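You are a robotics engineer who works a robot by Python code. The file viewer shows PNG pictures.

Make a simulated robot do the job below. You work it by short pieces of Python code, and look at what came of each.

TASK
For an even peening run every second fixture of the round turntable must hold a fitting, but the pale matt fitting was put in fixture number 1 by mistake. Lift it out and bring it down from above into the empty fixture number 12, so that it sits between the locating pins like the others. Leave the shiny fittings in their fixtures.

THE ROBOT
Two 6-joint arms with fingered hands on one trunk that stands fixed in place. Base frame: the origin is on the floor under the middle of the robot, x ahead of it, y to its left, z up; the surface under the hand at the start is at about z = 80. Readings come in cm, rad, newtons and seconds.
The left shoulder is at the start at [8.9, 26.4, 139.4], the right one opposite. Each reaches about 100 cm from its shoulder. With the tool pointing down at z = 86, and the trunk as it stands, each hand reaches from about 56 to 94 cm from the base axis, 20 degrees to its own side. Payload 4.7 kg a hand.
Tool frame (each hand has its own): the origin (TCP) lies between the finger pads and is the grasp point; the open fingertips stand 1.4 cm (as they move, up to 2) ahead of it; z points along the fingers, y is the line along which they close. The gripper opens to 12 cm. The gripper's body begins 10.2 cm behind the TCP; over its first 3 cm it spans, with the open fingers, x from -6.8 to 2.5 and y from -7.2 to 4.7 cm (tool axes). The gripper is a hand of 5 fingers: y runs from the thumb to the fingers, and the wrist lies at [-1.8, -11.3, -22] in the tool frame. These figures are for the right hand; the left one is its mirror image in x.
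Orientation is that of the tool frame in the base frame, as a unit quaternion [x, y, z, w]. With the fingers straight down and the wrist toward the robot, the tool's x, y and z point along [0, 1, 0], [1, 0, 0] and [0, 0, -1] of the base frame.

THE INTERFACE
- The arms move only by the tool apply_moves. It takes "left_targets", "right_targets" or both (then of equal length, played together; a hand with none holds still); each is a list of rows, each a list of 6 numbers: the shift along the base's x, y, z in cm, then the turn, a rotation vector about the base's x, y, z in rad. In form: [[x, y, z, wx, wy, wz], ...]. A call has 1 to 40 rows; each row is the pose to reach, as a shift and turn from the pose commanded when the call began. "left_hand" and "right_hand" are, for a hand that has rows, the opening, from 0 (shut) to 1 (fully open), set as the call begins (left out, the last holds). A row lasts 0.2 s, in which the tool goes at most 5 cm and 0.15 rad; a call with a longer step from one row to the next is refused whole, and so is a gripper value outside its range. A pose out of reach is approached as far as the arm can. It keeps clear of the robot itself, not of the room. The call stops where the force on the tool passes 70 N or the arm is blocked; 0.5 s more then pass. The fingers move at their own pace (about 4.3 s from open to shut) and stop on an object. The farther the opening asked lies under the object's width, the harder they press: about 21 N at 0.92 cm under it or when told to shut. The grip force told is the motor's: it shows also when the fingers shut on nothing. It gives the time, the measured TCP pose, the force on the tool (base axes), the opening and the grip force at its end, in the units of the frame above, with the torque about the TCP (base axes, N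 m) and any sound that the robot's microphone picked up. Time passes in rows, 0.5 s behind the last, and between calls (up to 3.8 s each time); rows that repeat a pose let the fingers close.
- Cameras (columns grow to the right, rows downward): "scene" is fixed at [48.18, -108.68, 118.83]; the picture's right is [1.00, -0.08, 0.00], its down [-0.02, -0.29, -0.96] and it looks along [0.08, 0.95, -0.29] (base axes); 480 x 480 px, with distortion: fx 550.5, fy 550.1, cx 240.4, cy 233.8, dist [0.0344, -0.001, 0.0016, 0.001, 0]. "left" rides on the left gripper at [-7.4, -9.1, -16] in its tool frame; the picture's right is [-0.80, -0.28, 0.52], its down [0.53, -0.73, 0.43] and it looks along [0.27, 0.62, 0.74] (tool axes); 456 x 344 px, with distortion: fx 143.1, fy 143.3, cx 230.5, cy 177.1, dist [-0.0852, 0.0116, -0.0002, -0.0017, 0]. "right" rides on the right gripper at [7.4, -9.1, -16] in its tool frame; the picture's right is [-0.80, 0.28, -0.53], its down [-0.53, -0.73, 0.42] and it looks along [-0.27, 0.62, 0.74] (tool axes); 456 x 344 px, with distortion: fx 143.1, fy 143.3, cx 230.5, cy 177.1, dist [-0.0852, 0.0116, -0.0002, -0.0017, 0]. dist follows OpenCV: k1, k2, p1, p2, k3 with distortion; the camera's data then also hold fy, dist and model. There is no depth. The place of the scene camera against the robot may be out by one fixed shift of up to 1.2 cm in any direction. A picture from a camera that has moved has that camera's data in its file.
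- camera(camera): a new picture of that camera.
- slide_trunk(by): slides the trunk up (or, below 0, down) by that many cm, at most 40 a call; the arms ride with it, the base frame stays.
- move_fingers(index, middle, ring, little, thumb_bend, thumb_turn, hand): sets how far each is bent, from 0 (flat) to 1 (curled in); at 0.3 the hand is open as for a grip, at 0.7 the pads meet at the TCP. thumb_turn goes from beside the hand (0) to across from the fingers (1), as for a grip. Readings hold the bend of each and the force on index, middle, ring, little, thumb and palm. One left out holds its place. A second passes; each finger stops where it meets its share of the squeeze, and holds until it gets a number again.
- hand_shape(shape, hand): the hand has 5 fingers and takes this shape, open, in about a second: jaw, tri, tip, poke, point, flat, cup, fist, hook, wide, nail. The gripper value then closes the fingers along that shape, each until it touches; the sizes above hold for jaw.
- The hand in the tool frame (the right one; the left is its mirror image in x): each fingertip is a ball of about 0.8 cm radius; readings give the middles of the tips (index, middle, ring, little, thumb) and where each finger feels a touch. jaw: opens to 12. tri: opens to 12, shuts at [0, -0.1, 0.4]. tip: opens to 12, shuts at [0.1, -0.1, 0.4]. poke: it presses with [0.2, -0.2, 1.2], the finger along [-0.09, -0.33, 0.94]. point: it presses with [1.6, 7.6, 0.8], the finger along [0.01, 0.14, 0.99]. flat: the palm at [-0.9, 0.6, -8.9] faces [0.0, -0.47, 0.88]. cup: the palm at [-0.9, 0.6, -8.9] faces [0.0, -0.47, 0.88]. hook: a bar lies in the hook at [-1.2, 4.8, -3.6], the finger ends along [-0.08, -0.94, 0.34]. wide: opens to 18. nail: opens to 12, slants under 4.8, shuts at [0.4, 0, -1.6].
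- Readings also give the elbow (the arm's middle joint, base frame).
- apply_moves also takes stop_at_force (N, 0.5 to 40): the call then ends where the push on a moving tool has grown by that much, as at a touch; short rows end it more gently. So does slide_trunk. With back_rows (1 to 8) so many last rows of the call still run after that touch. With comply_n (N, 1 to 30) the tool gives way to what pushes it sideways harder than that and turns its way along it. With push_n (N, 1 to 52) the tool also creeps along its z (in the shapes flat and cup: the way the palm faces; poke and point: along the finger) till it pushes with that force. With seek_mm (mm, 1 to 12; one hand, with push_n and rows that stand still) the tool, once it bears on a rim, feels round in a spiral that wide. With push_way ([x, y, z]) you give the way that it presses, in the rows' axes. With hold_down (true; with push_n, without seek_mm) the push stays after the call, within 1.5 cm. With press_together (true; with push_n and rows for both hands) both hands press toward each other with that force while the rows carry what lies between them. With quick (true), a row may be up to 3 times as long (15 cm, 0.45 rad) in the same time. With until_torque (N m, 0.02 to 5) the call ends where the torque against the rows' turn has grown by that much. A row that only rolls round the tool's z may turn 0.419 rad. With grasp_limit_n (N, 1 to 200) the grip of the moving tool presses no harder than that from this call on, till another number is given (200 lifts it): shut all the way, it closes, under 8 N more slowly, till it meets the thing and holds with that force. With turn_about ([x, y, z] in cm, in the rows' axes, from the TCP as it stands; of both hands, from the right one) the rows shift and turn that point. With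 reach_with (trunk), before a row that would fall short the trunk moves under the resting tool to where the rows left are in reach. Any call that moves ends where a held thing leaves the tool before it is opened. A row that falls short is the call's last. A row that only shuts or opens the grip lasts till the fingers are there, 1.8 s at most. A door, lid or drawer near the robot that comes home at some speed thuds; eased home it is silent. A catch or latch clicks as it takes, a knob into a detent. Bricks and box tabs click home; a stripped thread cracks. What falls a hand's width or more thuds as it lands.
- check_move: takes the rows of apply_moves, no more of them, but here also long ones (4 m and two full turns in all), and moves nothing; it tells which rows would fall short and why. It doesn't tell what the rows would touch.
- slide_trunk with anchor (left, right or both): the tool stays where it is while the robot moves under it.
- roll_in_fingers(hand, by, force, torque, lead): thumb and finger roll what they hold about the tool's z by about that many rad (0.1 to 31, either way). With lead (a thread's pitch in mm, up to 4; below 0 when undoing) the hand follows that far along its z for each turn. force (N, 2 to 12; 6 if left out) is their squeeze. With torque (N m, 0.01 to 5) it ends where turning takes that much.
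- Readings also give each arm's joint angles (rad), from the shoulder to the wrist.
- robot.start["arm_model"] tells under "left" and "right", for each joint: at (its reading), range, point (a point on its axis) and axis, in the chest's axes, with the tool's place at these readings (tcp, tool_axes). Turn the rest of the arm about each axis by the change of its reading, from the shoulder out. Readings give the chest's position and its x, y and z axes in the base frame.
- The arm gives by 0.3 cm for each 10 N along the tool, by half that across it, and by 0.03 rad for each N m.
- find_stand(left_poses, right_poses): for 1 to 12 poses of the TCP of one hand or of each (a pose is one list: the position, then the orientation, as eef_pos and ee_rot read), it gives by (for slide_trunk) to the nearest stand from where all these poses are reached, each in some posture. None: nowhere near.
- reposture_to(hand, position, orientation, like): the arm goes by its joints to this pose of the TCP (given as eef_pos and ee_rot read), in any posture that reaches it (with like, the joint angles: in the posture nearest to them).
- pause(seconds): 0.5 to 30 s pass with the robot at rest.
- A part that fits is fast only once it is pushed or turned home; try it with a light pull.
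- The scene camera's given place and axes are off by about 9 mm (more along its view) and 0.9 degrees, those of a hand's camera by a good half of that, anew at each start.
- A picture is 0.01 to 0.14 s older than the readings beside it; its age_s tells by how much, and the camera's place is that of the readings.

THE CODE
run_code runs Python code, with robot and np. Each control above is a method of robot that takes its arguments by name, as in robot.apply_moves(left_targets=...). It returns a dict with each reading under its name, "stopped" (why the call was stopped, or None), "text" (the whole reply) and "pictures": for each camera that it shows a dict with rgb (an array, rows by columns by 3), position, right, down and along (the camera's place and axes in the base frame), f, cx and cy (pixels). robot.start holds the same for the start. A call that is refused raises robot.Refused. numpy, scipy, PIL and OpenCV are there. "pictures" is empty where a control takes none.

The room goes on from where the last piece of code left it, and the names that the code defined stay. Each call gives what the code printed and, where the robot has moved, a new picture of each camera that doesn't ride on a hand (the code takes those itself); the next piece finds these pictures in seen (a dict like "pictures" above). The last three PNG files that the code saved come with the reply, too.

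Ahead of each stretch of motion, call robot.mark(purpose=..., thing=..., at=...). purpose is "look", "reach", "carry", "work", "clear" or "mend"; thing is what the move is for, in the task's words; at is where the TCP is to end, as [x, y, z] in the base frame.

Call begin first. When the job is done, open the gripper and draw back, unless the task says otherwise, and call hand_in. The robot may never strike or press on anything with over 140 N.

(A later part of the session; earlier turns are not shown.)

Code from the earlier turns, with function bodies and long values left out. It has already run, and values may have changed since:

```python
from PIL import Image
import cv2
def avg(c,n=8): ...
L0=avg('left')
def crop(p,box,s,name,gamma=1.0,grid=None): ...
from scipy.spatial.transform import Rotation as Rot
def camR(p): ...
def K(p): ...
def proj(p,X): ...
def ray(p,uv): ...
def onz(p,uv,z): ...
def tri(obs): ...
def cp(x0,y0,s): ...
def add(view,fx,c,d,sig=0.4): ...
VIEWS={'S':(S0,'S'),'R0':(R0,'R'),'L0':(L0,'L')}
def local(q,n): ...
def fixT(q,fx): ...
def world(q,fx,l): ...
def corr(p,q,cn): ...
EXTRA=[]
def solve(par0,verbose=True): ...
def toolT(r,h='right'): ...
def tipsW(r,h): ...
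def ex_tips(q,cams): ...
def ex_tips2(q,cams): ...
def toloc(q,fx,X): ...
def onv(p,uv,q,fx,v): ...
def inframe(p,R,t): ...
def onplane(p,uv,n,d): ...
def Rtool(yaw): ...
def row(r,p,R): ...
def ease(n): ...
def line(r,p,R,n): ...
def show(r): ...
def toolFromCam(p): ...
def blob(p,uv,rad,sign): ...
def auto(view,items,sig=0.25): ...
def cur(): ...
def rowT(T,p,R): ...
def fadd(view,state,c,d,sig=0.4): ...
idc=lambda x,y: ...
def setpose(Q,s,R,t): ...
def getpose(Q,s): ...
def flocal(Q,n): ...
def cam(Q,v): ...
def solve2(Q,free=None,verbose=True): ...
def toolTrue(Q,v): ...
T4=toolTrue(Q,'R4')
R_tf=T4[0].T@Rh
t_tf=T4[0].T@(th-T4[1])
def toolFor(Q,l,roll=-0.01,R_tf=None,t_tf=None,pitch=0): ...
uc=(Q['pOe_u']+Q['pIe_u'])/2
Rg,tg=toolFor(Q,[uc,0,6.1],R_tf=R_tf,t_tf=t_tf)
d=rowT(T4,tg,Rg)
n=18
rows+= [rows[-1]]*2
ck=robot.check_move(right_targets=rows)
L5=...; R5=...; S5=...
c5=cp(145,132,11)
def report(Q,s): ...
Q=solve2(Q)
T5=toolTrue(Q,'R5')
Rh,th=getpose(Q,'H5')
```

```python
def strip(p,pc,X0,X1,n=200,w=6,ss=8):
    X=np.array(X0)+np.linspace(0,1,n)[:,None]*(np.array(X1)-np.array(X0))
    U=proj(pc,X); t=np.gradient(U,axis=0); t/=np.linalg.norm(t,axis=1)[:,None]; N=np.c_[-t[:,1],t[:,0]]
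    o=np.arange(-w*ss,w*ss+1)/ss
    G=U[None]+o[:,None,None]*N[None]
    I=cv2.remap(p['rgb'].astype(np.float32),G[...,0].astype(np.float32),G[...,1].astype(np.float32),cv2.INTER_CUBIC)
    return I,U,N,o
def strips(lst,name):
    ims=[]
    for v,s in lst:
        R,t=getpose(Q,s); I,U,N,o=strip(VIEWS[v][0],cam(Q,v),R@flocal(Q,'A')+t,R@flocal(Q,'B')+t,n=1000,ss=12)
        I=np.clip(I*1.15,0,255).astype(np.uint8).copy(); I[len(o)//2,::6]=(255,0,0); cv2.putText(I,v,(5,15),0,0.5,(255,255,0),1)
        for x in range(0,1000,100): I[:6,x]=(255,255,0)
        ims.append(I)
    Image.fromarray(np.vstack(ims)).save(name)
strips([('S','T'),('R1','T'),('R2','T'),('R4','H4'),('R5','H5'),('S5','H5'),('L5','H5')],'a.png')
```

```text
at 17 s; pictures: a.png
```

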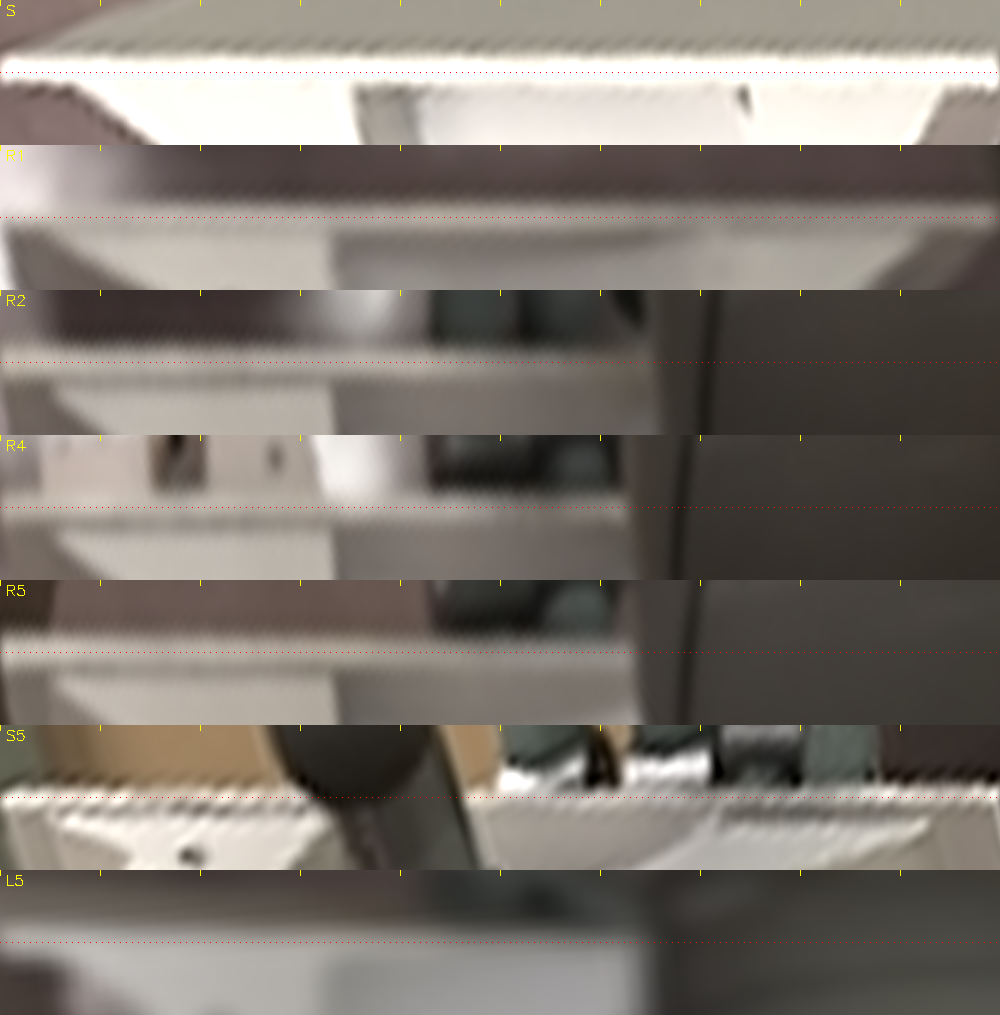

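```python
LOBS=[]
def edgeobs(v,s,segs,mode,sig=0.08,pr=True):
    R,t=getpose(Q,s); pc=cam(Q,v); off=np.array([0,{'out':-0.15,'ridge':0,'in':0.15}[mode],0])
    I,U,N,o=strip(VIEWS[v][0],pc,R@(flocal(Q,'A')+off)+t,R@(flocal(Q,'B')+off)+t,n=1000,ss=16)
    from scipy.ndimage import gaussian_filter1d as gf
    g=I.mean(2); out=[]
    for a,b in segs:
        pr_=g[:,a:b].mean(1)
        f=gf(pr_,6,order=1) if mode=='out' else (-gf(pr_,6,order=1) if mode=='in' else -gf(pr_,9,order=2))
        m=np.abs(o)<1.6; k=np.argmax(np.where(m,f,-1e9)); i=(a+b)//2
        out.append(round(float(o[k]),2)); LOBS.append((v,s,off,i/999,U[i]+o[k]*N[i],N[i],sig))
    if pr: print(v,mode,out)
sg=lambda a,b,w=50:[(x,x+w) for x in range(a,b-w+1,w)]
edgeobs('S','T',sg(30,980,95),'out',0.12);edgeobs('R1','T',sg(200,980,95),'out',0.1);edgeobs('R2','T',sg(60,260)+sg(450,600),'out',0.12)
edgeobs('R5','H5',sg(60,410)+sg(450,600),'out',0.12)
edgeobs('S5','H5',sg(20,270,60)+sg(770,870)+sg(890,990),'ridge',0.15)
edgeobs('L5','H5',sg(30,630),'out',0.1)
def ex_lines(q,cams):
    r=[];A_=flocal(q,'A');B_=flocal(q,'B')
    for v,s in sorted(set(o[:2] for o in LOBS)):
        o=[b for b in LOBS if b[:2]==(v,s)];R,t=getpose(q,s)
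        X=np.array([A_+(B_-A_)*b[3]+b[2] for b in o])@R.T+t
        e=((proj(cams[v],X)-np.array([b[4] for b in o]))*np.array([b[5] for b in o])).sum(1)
        r+=list((e-e.mean())/o[0][6])+[e.mean()/0.2]
    return r
EXTRA[:]=[ex_tips,ex_tips2,ex_lines]
print(blob(L5,(365.4,224.6),2.2,1),blob(L5,(367.4,228.3),2.2,1),blob(L0,(365.4,224.6),2.2,1),blob(L0,(367.4,228.3),2.2,1))
L5['position'],L5['right'],L5['down'],L5['along']=[L0[k] for k in ['position','right','down','along']]
sh=cv2.phaseCorrelate(L0['rgb'][40:200,255:345].mean(2).astype(np.float64),L5['rgb'][40:200,255:345].mean(2).astype(np.float64),cv2.createHanningWindow((90,160),cv2.CV_64F));print(sh)
for uv,rad in [((277,114.3),2.5),((330.7,60),2.5),((325,208.5),5)]: print(blob(L5,uv,rad,1)-blob(L0,uv,rad,1))
auto('L0',[(12,'pOec',2.2),(12,'pOmc',2.2),(12,'pOpc',2.2),(12,'pIpc',2.4),(12,'pImc',2.4),(12,'padO',4),(12,'padI',2.6)],0.25)
Q=solve2(Q);q=Q
report(Q,'H5')
```

```text
S out [-0.12, -0.12, -0.12, -0.06, -0.06, -0.06, -0.06, 0.0, 0.0, 0.06]
R1 out [-0.38, -0.31, -0.38, -0.38, -0.44, -0.5, -0.44, -0.5]
R2 out [-0.12, -0.19, -0.19, -0.25, -0.12, -0.12, 0.0]
R5 out [-0.25, -0.25, -0.25, -0.19, -0.25, -0.19, -0.12, -0.19, -0.25, -0.06]
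S5 ridge [0.0, 0.0, -0.19, -0.06, -0.12, -0.25, -0.25, -0.31]
L5 out [-0.62, -0.31, -0.31, -0.25, -0.25, -0.19, -0.31, -0.31, -0.06, -0.12, -0.19, 0.31]
[365.431 224.637] [367.526 228.14 ] [365.572 224.871] [367.519 228.136]
((-0.0707023220009404, -0.1539894577919938), 0.9407042425371516)
[-0.127 -0.419]
[-0.029 -0.169]
[-0.342 -0.123]
L0 12 pOec [367.518 228.113] [-0.018 -0.135]
L0 12 pOmc [365.563 224.86 ] [-0.02   0.035]
L0 12 pOpc [370.607 226.39 ] [-0.024  0.109]
L0 12 pIpc [380.422 168.844] [0.174 0.19 ]
L0 12 pImc [375.513 168.064] [-0.072  0.004]
L0 12 padO [380.347 215.865] [-0.121 -0.133]
L0 12 padI [381.495 176.565] [0.331 0.176]
cost 112.76383945497572 662 157
('S', 'T', 's1') [-0.752  0.408]
('S', 'T', 's3') [-0.826  0.341]
('S', 'T', 'pkfl') [ 0.767 -0.479]
('S', 'T', 'slot') [ 0.948 -0.403]
('R0', 12, 'iBip') [-0.816  0.454]
('L0', 11, 'oTip') [ 0.515 -0.833]
('R1', 12, 'oBop') [-0.583  0.774]
('R1', 12, 'oTim') [-0.807 -0.508]
('S4', 'H4', 'edgefar') [-0.927 -0.044]
('S4', 'H4', 'slot') [1.083 0.015]
('R5', 'H5', 'slot') [-0.21   1.469]
H5 centre [-0.069  0.018  5.996] ypr [ 0.021 -0.017 -0.008]
outer [47.721  0.219  6.159]
inner [28.664 -0.182  5.834]
pins 48.25407596528211 28.26888287722315 -0.0006703248813132236 19.063920143744674
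at 17 s; pictures: none, as the robot has not moved
```

```python
T5=toolTrue(Q,'R5'); Rh,th=getpose(Q,'H5'); R_tf=T5[0].T@Rh; t_tf=T5[0].T@(th-T5[1])
uc=(Q['pOe_u']+Q['pIe_u'])/2
Rg,tg=toolFor(Q,[uc,0,5.2],roll=-0.008,R_tf=R_tf,t_tf=t_tf)
d=rowT(T5,tg,Rg);print(d)
rows=[list(d*s) for s in [0.4,0.8,1,1]]
r6=robot.apply_moves(right_targets=rows,stop_at_force=4); show(r6)
R6=avg('right');S6=avg('scene');L6=avg('left')
T6=toolFromCam(R6);T5r=toolFromCam(R5);print(rowT(T5r,T6[1],T6[0]))
crop(R6,(145,132,255,232),11,'a.png',0.8,5)
crop(S6,(275,245,335,310),17,'b.png',0.9,5)
crop(S6,(345,275,410,342),17,'c.png',1.0,5)
```

```text
[-0.096  0.098 -0.778 -0.012 -0.012 -0.021]
stopped None
time_s: 18.4
right_eef_pos: [69.41, -33.53, 86.97]
right_ee_rot: [0.388, 0.922, -0.002, -0.011]
right_force: [-0.4, -0.4, -3.1]
right_torque: [-0.05, 0.0, 0.01]
right_grip_width: 2.64
right_grasp_force: 21.4
right_shape: jaw
right_bend: [0.61, 0.62, 0.62, 0.64, 0.6, 1.0]
right_finger forces: [9.8, 4.8, 3.0, 1.6, 19.0, 0.0]
right_fingertips: [[0.65, 2.13, 0.53], [-1.32, 2.12, 0.43], [-3.22, 2.1, 0.05], [-5.08, 2.0, -1.44], [-0.07, -2.49, 0.42]]
right_touch: [[0.69, 1.56, 0.48], [-1.27, 1.48, 0.42], [-3.24, 1.43, 0.13], [-5.09, 1.4, -1.43], [0.01, -1.89, 0.41]]
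right_joint angles: [0.468, 0.426, 0.0, 1.319, 0.857, -1.321, -0.74]
right_elbow: [30.12, -42.49, 105.2]
right joints allow a turn about the tool's z of: [3.316, -1.222]
[-0.159  0.017 -0.924 -0.01  -0.008 -0.019]
at 18 s; pictures: scene, a.png, b.png, c.png
```

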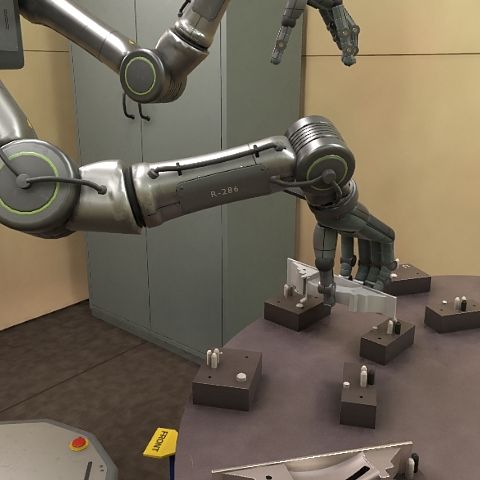

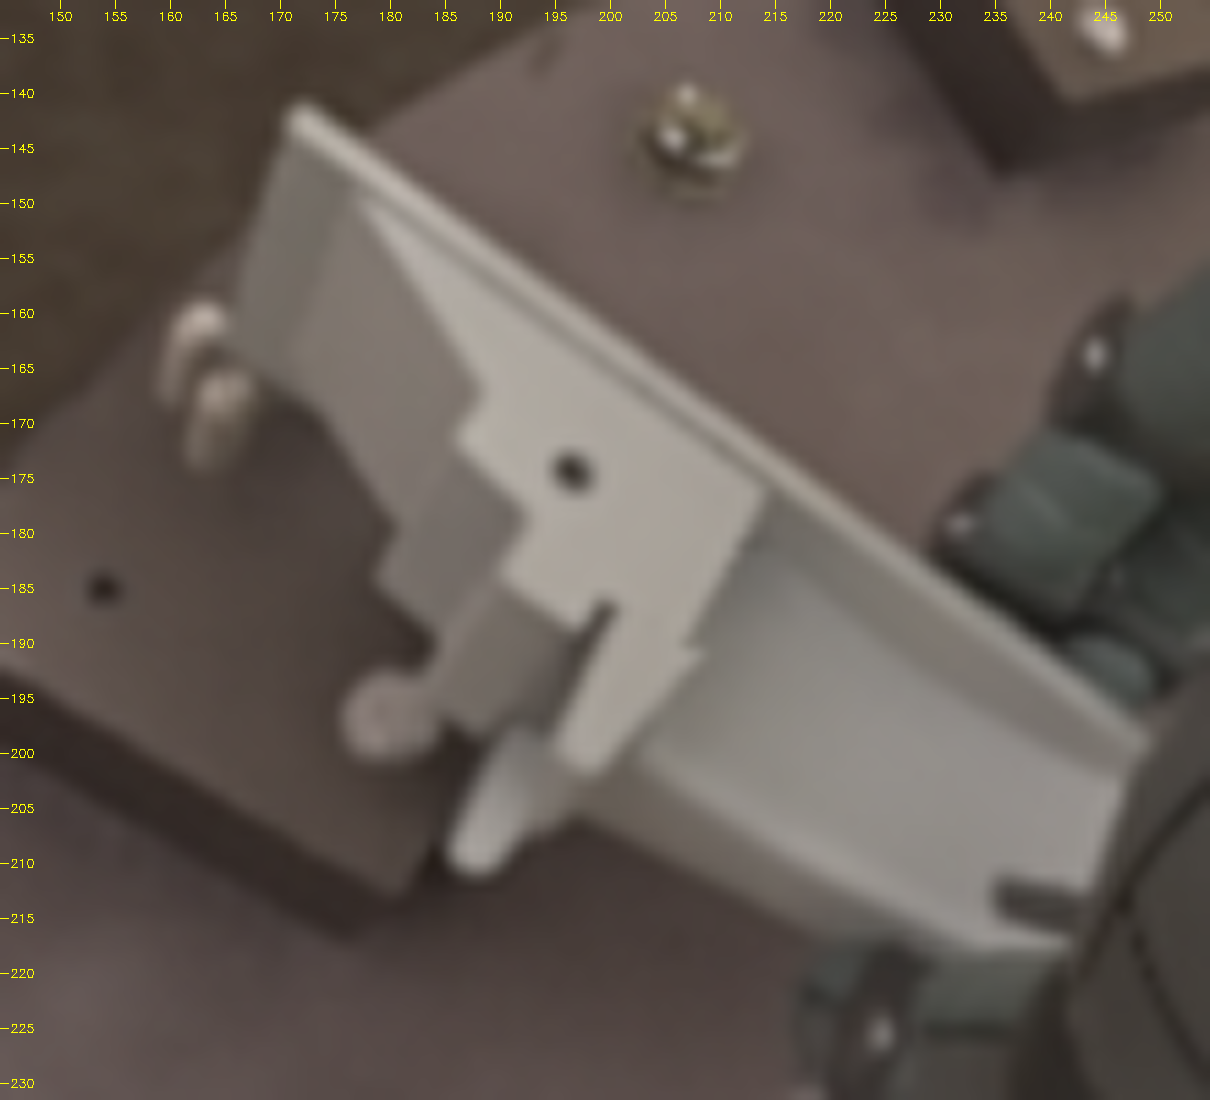

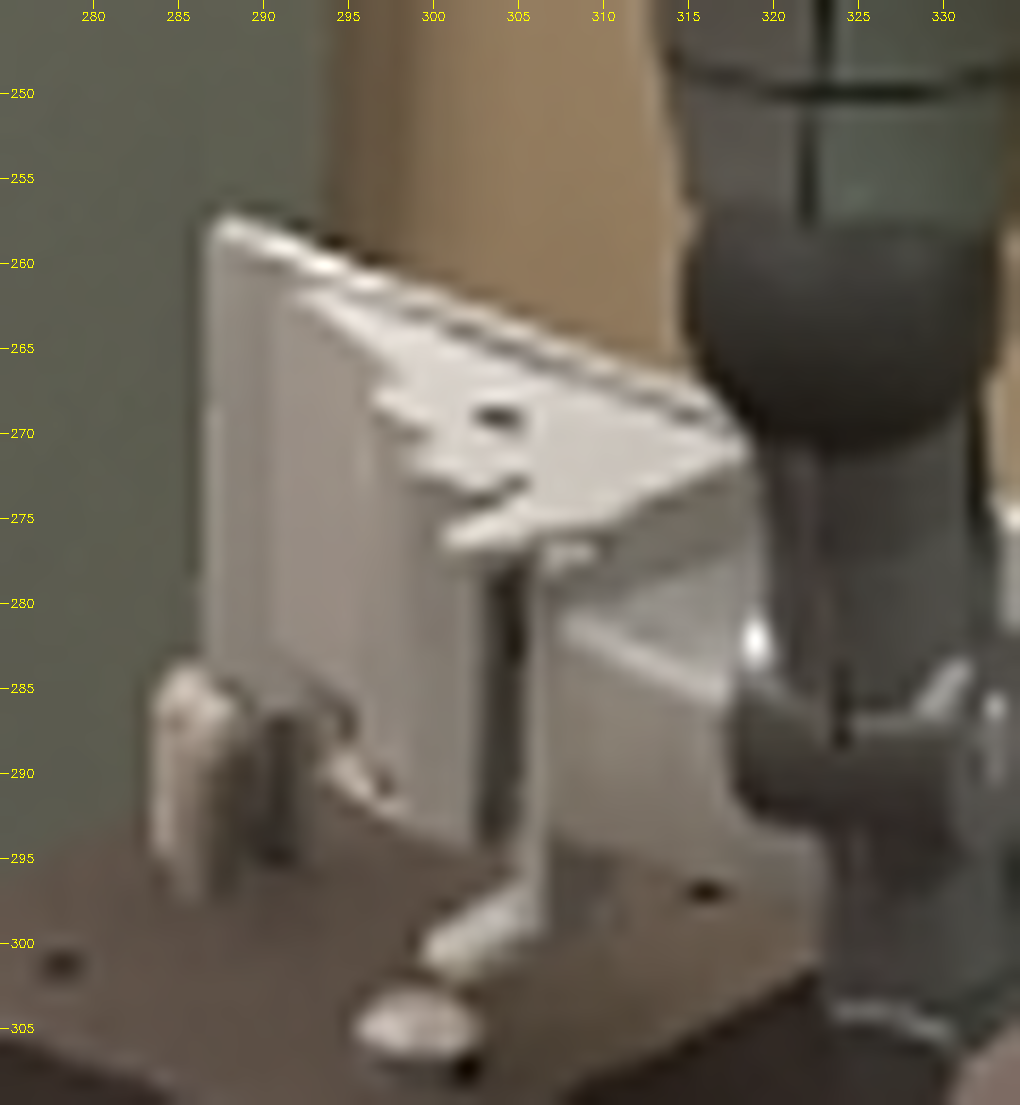

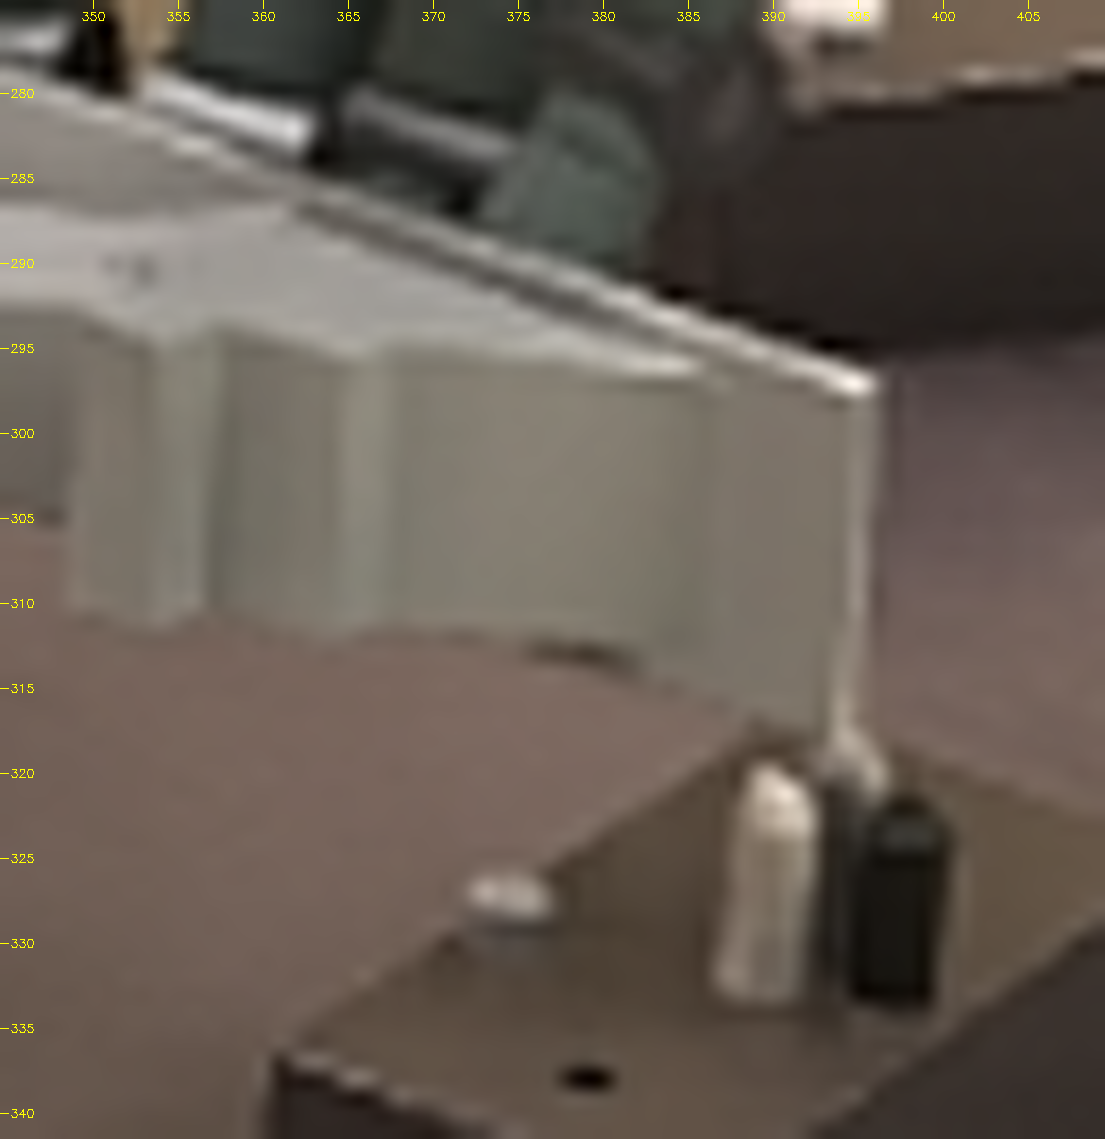

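```python
VIEWS['R6']=(R6,'R');VIEWS['S6']=(S6,'S');VIEWS['L6']=(L6,'L')
L6['position'],L6['right'],L6['down'],L6['along']=[L0[k] for k in ['position','right','down','along']]
auto('R6',[(12,'hA',3.2),(11,'padO',3.5),(11,'hB',2)])
add('R6',12,c5,dict(pOec=(203,321),pOpc=(224,391),oBip=(350,944),oTip=(398,898),padO=(390,717)),0.5)
add('R6',11,c5,dict(oBip=(1001,181),oTip=(1068,104)),0.5)
fadd('R6','H6',c5,dict(A=(291,112),Ab=(222,348),s1=(484,391),s2=(452,441),s3=(529,519),s4=(496,578),tipF=(349,194),ear=(577,770),pkfl=(770,486)))
fadd('R6','H6',idc,dict(hole=blob(R6,c5(572,471),3.5,-1)),0.2)
fadd('S6','H6',cp(275,245,17),dict(Ai=(207,228),hole=(497,417),s2=(370,400),s4=(404,468),ear=(447,547),pkfl=(752,447)))
fadd('S6','H6',cp(345,275,17),dict(B=(867,385),Bb=(840,737),lug1=(85,320),lug2=(163,343),n4=(350,358),n5=(400,343),n6=(725,375),lugb2=(155,633),n4b=(338,644)))
fadd('L6','H6',idc,dict(hole=blob(L6,(383.5,207.7),2.3,-1)),0.4)
setpose(Q,'H6',T6[0]@R_tf,T6[0]@t_tf+T6[1]); report(Q,'H6')
fr=lambda k:k.startswith(('H6','R6'))
Q=solve2(Q,fr,False);report(Q,'H6')
edgeobs('R6','H6',sg(60,410)+sg(450,600),'out',0.12)
edgeobs('S6','H6',sg(20,270,60)+sg(770,870)+sg(890,990),'ridge',0.15)
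edgeobs('L6','H6',sg(60,560),'out',0.1)
Q=solve2(Q);q=Q;report(Q,'H6')
crop(L6,(345,170,410,245),13,'a.png',0.8,5)
strips([('R6','H6'),('S6','H6'),('L6','H6')],'b.png')
```

```text
R6 12 hA [154.02  185.073] [0.466 1.125]
R6 11 padO [245.045 134.075] [0.161 0.556]
R6 11 hB [254.869 131.164] [0.056 0.518]
H6 centre [-0.031  0.114  5.068] ypr [ 0.003 -0.005 -0.007]
outer [47.762  0.14   5.112]
inner [28.699  0.088  5.025]
pins 48.25407596528211 28.26888287722315 -0.0006703248813132236 19.063920143744674
H6 centre [0.059 0.147 5.161] ypr [ 0.005  0.009 -0.012]
outer [47.852  0.191  5.079]
inner [28.789  0.104  5.243]
pins 48.25407596528211 28.26888287722315 -0.0006703248813132236 19.063920143744674
R6 out [-0.06, -0.06, -0.06, -0.06, -0.06, -0.06, 0.0, -0.12, -0.19, 0.06]
S6 ridge [0.06, 0.06, -0.06, 0.0, 0.06, -0.12, -0.06, -0.12]
L6 out [-0.44, -0.31, -0.31, -0.31, -0.19, -0.5, -0.5, -0.5, -0.56, -0.56]
cost 131.78683758215163 771 169
('S', 'T', 's1') [-0.772  0.419]
('S', 'T', 's3') [-0.889  0.359]
('S', 'T', 'slot') [ 0.947 -0.409]
('R0', 12, 'iBip') [-0.81   0.451]
('L0', 11, 'oTip') [ 0.496 -0.83 ]
('R1', 12, 'oBop') [-0.617  0.766]
('R1', 12, 'oTim') [-0.86 -0.52]
('S4', 'H4', 'edgefar') [-0.917 -0.038]
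('S4', 'H4', 'slot') [1.082 0.02 ]
('R5', 'H5', 'slot') [-0.192  1.471]
H6 centre [0.097 0.096 5.137] ypr [ 0.009  0.007 -0.012]
outer [47.875  0.181  5.067]
inner [28.836  0.011  5.208]
pins 48.25648018820545 28.261107072302185 -0.00016080048205162315 19.04029696978369
at 18 s; pictures: a.png, b.png
```

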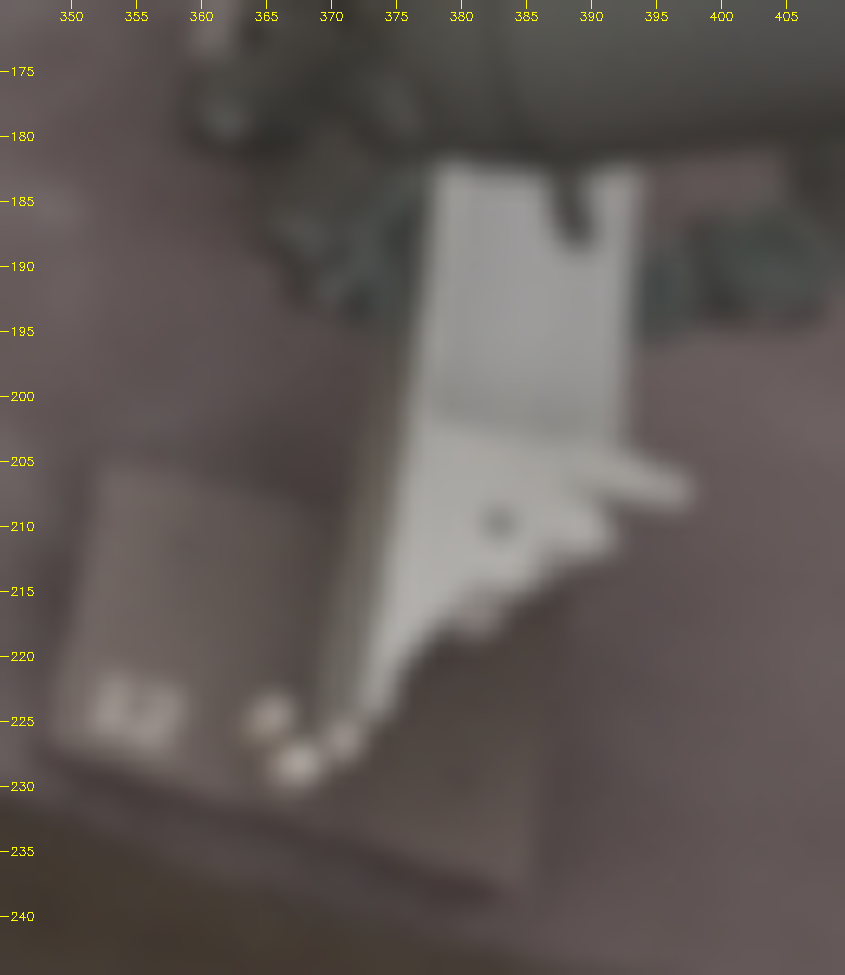

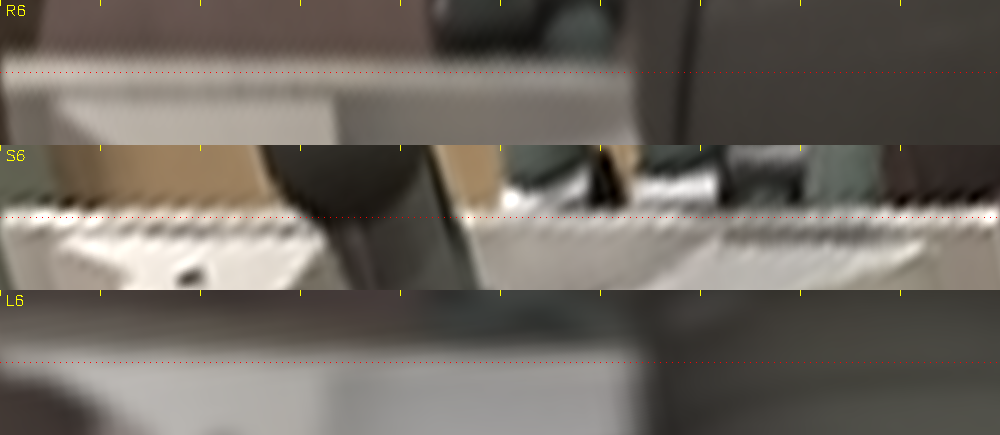

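```python
T6=toolTrue(Q,'R6'); Rh,th=getpose(Q,'H6'); R_tf=T6[0].T@Rh; t_tf=T6[0].T@(th-T6[1])
uc=(Q['pOe_u']+Q['pIe_u'])/2
rows=[]
for z in [5.1,4.95,4.75,4.55,4.3,4.05,3.8,3.55,3.35,3.2,3.05,2.95]:
    Rg,tg=toolFor(Q,[uc,0,z],roll=-0.01,R_tf=R_tf,t_tf=t_tf); rows.append(list(rowT(T6,tg,Rg)))
print(np.array(rows[0]))
r7=robot.apply_moves(right_targets=rows,stop_at_force=5); show(r7)
R7=avg('right');S7=avg('scene');L7=avg('left')
T7=toolFromCam(R7);print(rowT(toolFromCam(R6),T7[1],T7[0]))
setpose(Q,'H7',T7[0]@R_tf,T7[0]@t_tf+T7[1]); report(Q,'H7')
crop(R7,(145,132,255,232),11,'a.png',0.8,5)
crop(S7,(275,255,335,320),17,'b.png',0.9,5)
crop(S7,(345,275,410,342),17,'c.png',1.0,5)
```

```text
[ 0.132 -0.012 -0.042  0.004  0.006 -0.009]
stopped None
time_s: 21.2
right_eef_pos: [69.39, -33.57, 85.03]
right_ee_rot: [0.392, 0.92, -0.002, -0.012]
right_force: [-0.5, -0.2, -2.9]
right_torque: [0.01, 0.0, 0.0]
right_grip_width: 2.65
right_grasp_force: 20.9
right_shape: jaw
right_bend: [0.61, 0.62, 0.62, 0.64, 0.6, 1.0]
right_finger forces: [9.9, 4.9, 3.0, 1.8, 19.4, 0.0]
right_fingertips: [[0.65, 2.13, 0.53], [-1.32, 2.12, 0.43], [-3.22, 2.1, 0.05], [-4.97, 1.94, -1.39], [-0.07, -2.49, 0.42]]
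right_touch: [[0.73, 1.54, 0.49], [-1.32, 1.53, 0.4], [-3.12, 1.38, 0.07], [-5.01, 1.44, -1.37], [0.0, -1.94, 0.39]]
right_joint angles: [0.464, 0.412, 0.0, 1.269, 0.85, -1.279, -0.771]
right_elbow: [30.06, -41.87, 105.01]
right joints allow a turn about the tool's z of: [3.142, -1.047]
[ 0.07   0.207 -2.059 -0.    -0.    -0.009]
H7 centre [ 0.107 -0.044  3.043] ypr [-0.     0.008 -0.011]
outer [47.885 -0.046  2.971]
inner [28.846 -0.042  3.115]
pins 48.25648018820545 28.261107072302185 -0.00016080048205162315 19.04029696978369
at 21 s; pictures: scene, a.png, b.png, c.png
```

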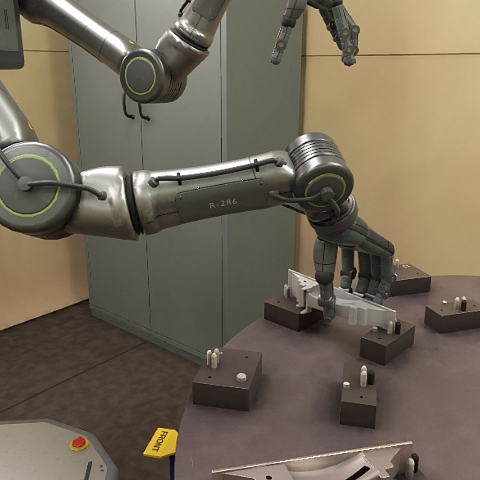

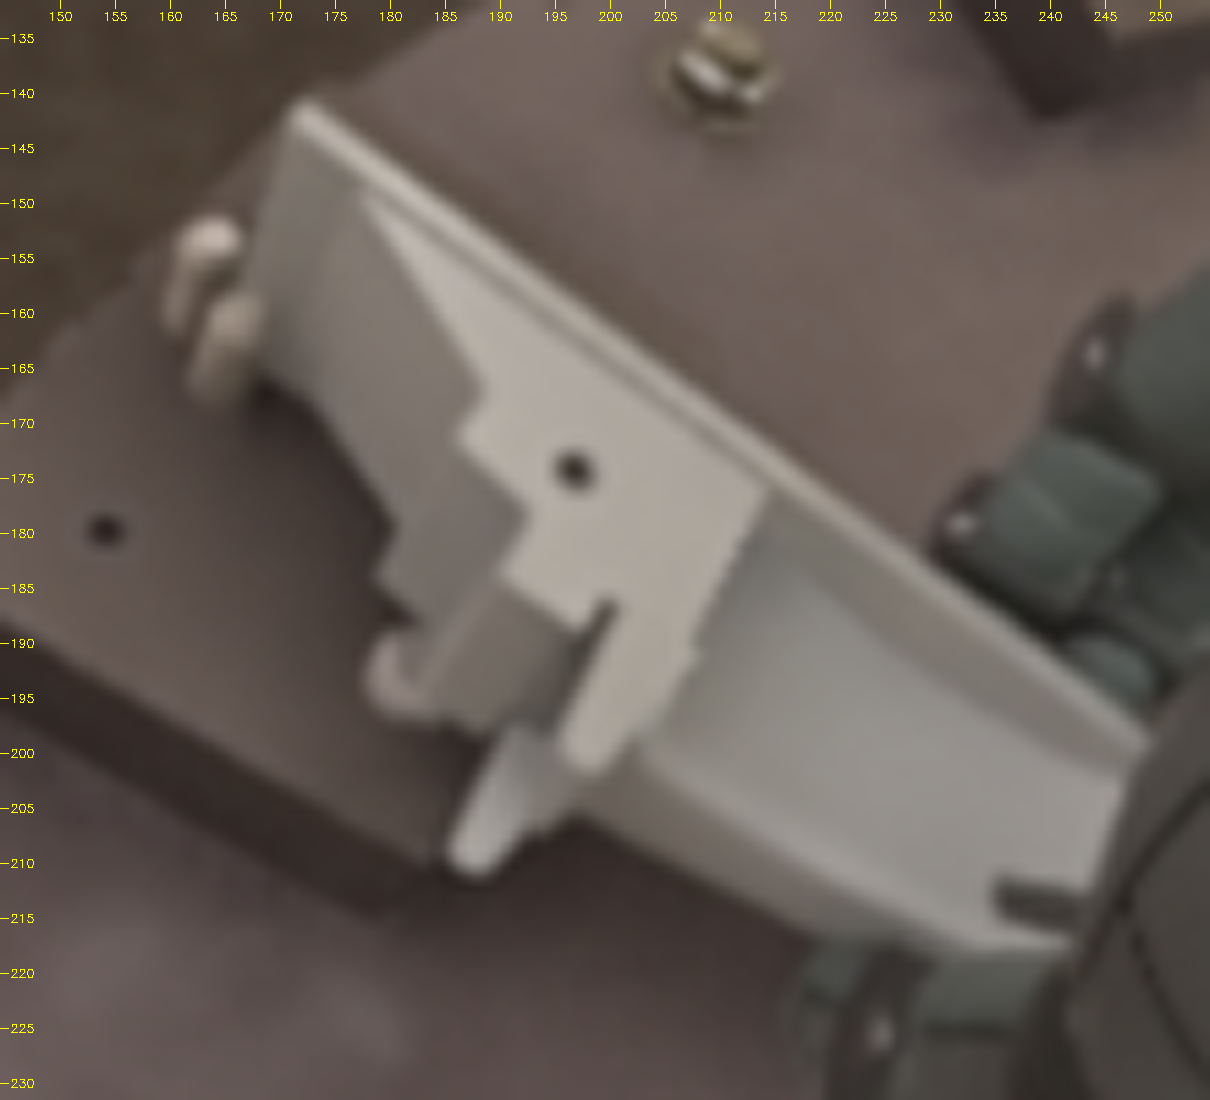

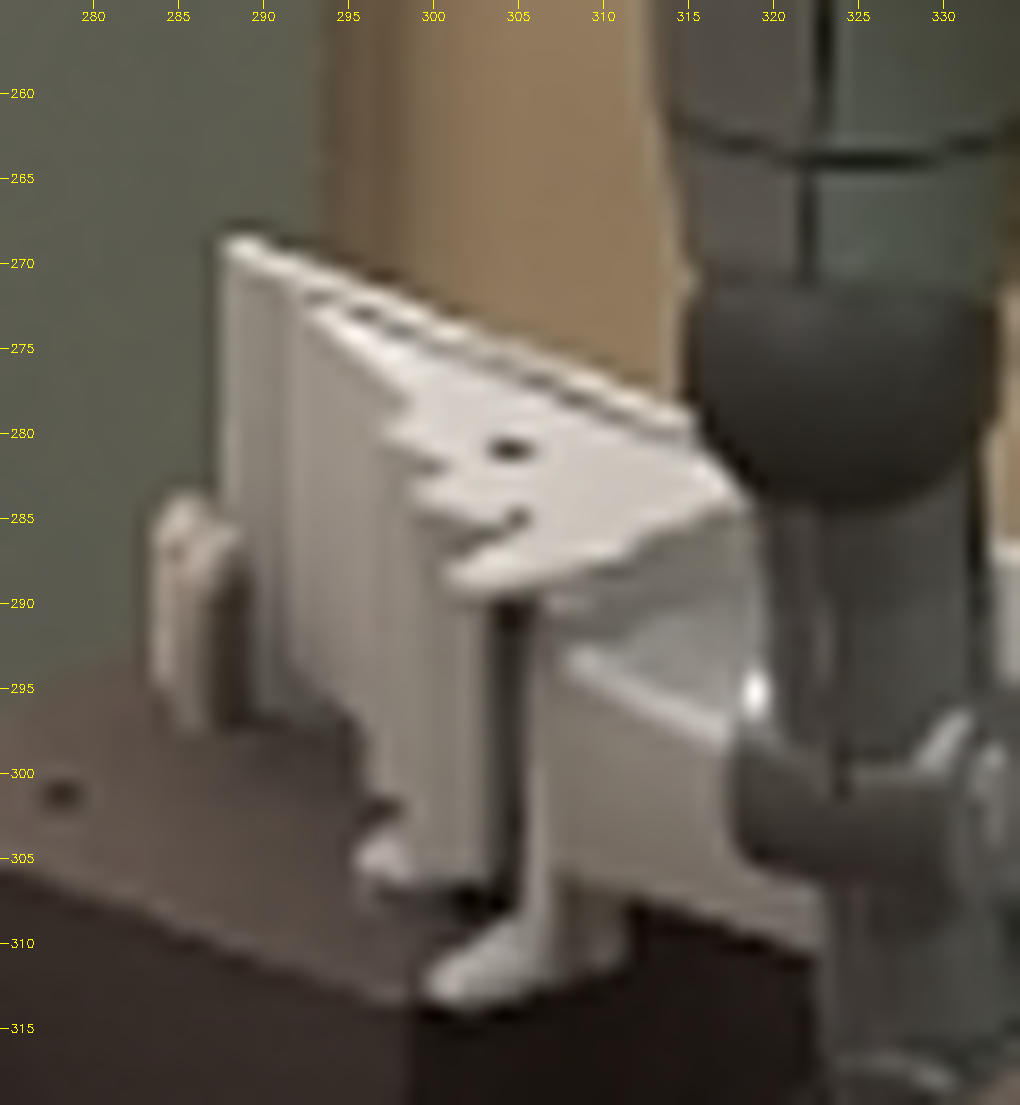

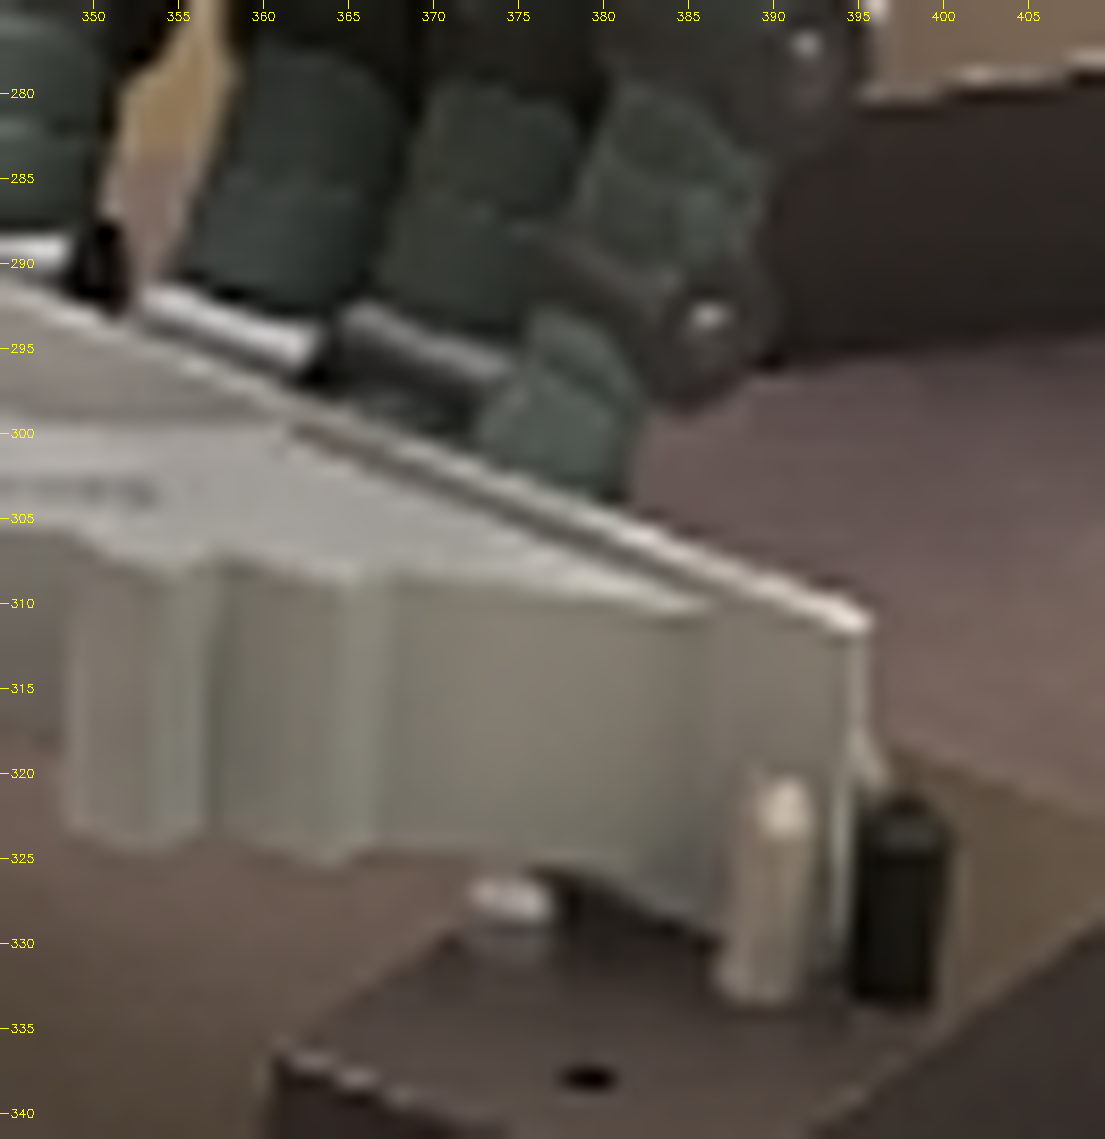

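```python
vax=fixT(Q,12)[0][:,1]
rows=[list(np.r_[0,0,-z,-vax*0.007*min(1,z/0.14)]) for z in [0.07,0.14,0.21,0.28,0.35]]
r8=robot.apply_moves(right_targets=rows,stop_at_force=4.5); show(r8)
R8=avg('right',4);S8=avg('scene')
T8=toolFromCam(R8);print(rowT(T7,T8[1],T8[0]))
crop(S8,(255,240,425,370),7,'b.png',0.8,10)
crop(S8,(345,275,410,342),17,'c.png',1.0,5)
```

```text
stopped stopped in row 5 (right hand): the force on the tool changed by as much as was asked; the commanded pose now lies on the row's line, as far along as the tool got
time_s: 22.9
right_eef_pos: [69.58, -33.67, 84.84]
right_ee_rot: [0.393, 0.919, 0.002, -0.014]
right_force: [-0.8, 0.0, -0.7]
right_torque: [-0.07, -0.02, 0.02]
right_grip_width: 2.65
right_grasp_force: 21.1
right_shape: jaw
right_bend: [0.61, 0.62, 0.62, 0.65, 0.6, 1.0]
right_finger forces: [10.1, 4.9, 2.9, 1.8, 19.9, 0.0]
right_fingertips: [[0.65, 2.13, 0.53], [-1.32, 2.12, 0.43], [-3.27, 2.12, 0.11], [-5.12, 1.85, -1.51], [-0.07, -2.49, 0.42]]
right_touch: [[0.86, 1.57, 0.48], [-1.31, 1.48, 0.36], [-3.25, 1.4, 0.06], [-5.13, 1.25, -1.51], [0.0, -1.92, 0.46]]
right_joint angles: [0.466, 0.412, 0.0, 1.258, 0.86, -1.276, -0.777]
right_elbow: [30.03, -42.08, 105.31]
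right joints allow a turn about the tool's z of: [3.142, -1.047]
stopped in row 5 (right hand): the force on the tool changed by as much as was asked; the commanded pose now lies on the row's line, as far along as the tool got
[-0.003 -0.176 -0.049  0.009  0.001  0.001]
at 23 s; pictures: scene, b.png, c.png
```

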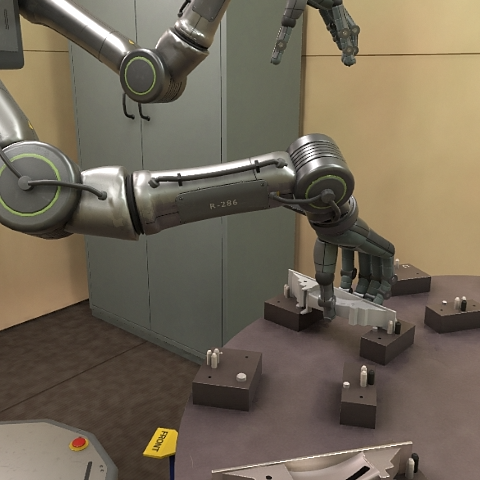

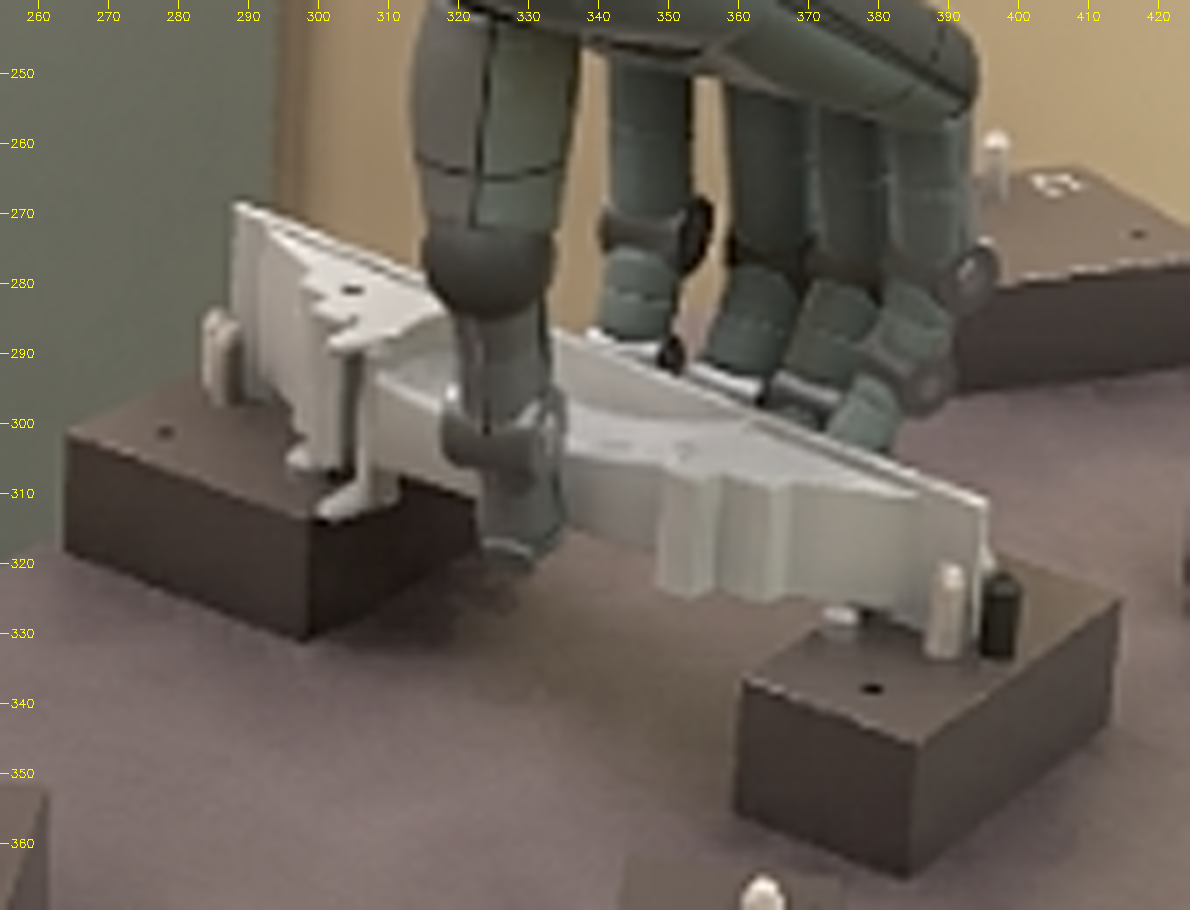

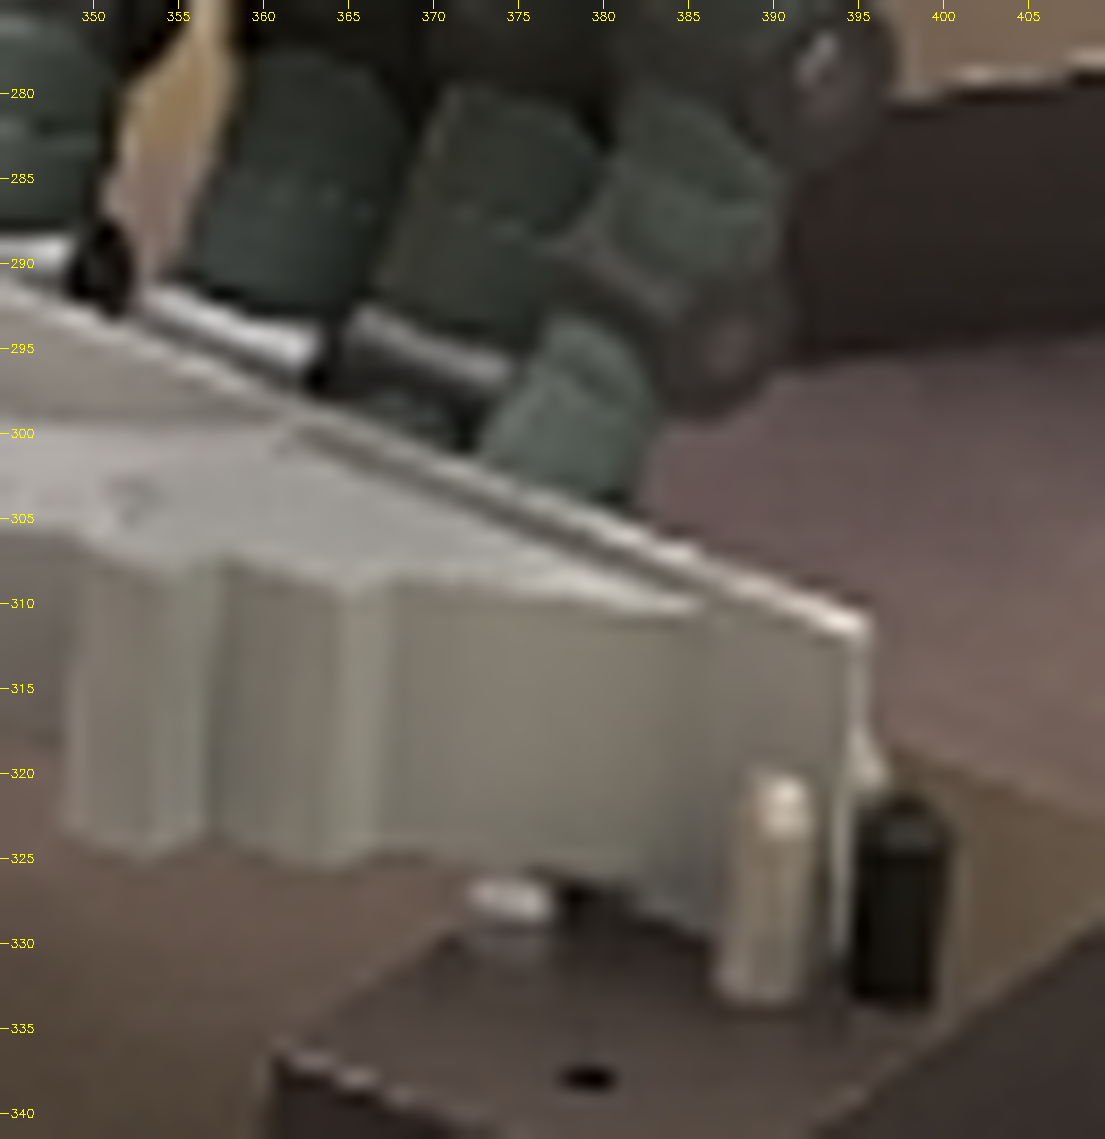

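```python
Sc=cam(Q,'S')
a=onv(Sc,[(288.3,268.6),(395.4,311.1)],Q,12,0); b=onv(Sc,[(211.5,471.3),(411.5,442.2)],Q,2,0)
print(a,b)
if np.abs(a-b).max()<0.25:
    T=cur(); tg=T[1]+np.array([-5,-4,17.])
    robot.mark(purpose='clear',thing='pale matt fitting',at=[float(x) for x in tg])
    r9=robot.apply_moves(right_targets=[[0]*6],right_hand=0.52); print(r9['right_grip_width'],r9['right_finger forces'],r9['right_force'],r9['stopped'])
    if r9['right_grip_width']>5 and max(r9['right_finger forces'])<0.6:
        rows=[]
        for s in ease(11):
            h=max(0,(s-0.3)/0.7)**2; rows.append([-5*h,-4*h,17*s,0,0,0])
        r10=robot.apply_moves(right_targets=rows,right_hand=1.0); show(r10)
    R9=avg('right');S9=avg('scene');L9=avg('left')
    crop(R9,(120,110,320,290),6,'a.png',0.8,10)
    crop(S9,(255,240,425,370),7,'b.png',0.8,10)
    crop(L9,(330,140,430,250),9,'c.png',0.8,10)
```

```text
[[47.812  0.     7.755]
 [28.753  0.     6.298]] [[47.772  0.     7.68 ]
 [28.713  0.     6.188]]
6.15 [0.0, 0.0, 0.0, 0.0, 0.0, 0.1] [0.4, 0.3, 0.1] None
stopped None
time_s: 27.3
right_eef_pos: [64.61, -37.57, 101.83]
right_ee_rot: [0.393, 0.919, 0.001, -0.016]
right_force: [-0.4, -0.9, -0.6]
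right_torque: [0.0, 0.01, 0.03]
right_grip_width: 11.34
right_grasp_force: 0.0
right_shape: jaw
right_bend: [0.3, 0.3, 0.3, 0.3, 0.34, 0.98]
right_finger forces: [0.0, 0.0, 0.0, 0.1, 0.0, 0.1]
right_fingertips: [[0.65, 6.84, 0.38], [-1.27, 6.91, 0.51], [-3.19, 6.87, -0.07], [-5.09, 6.72, -2.21], [-0.07, -6.89, 0.17]]
right_joint angles: [0.456, 0.665, 0.0, 1.684, 1.063, -1.536, -0.445]
right_elbow: [28.32, -51.39, 109.96]
right joints allow a turn about the tool's z of: [1.571, -1.047]
at 41 s; pictures: scene, a.png, b.png, c.png
```

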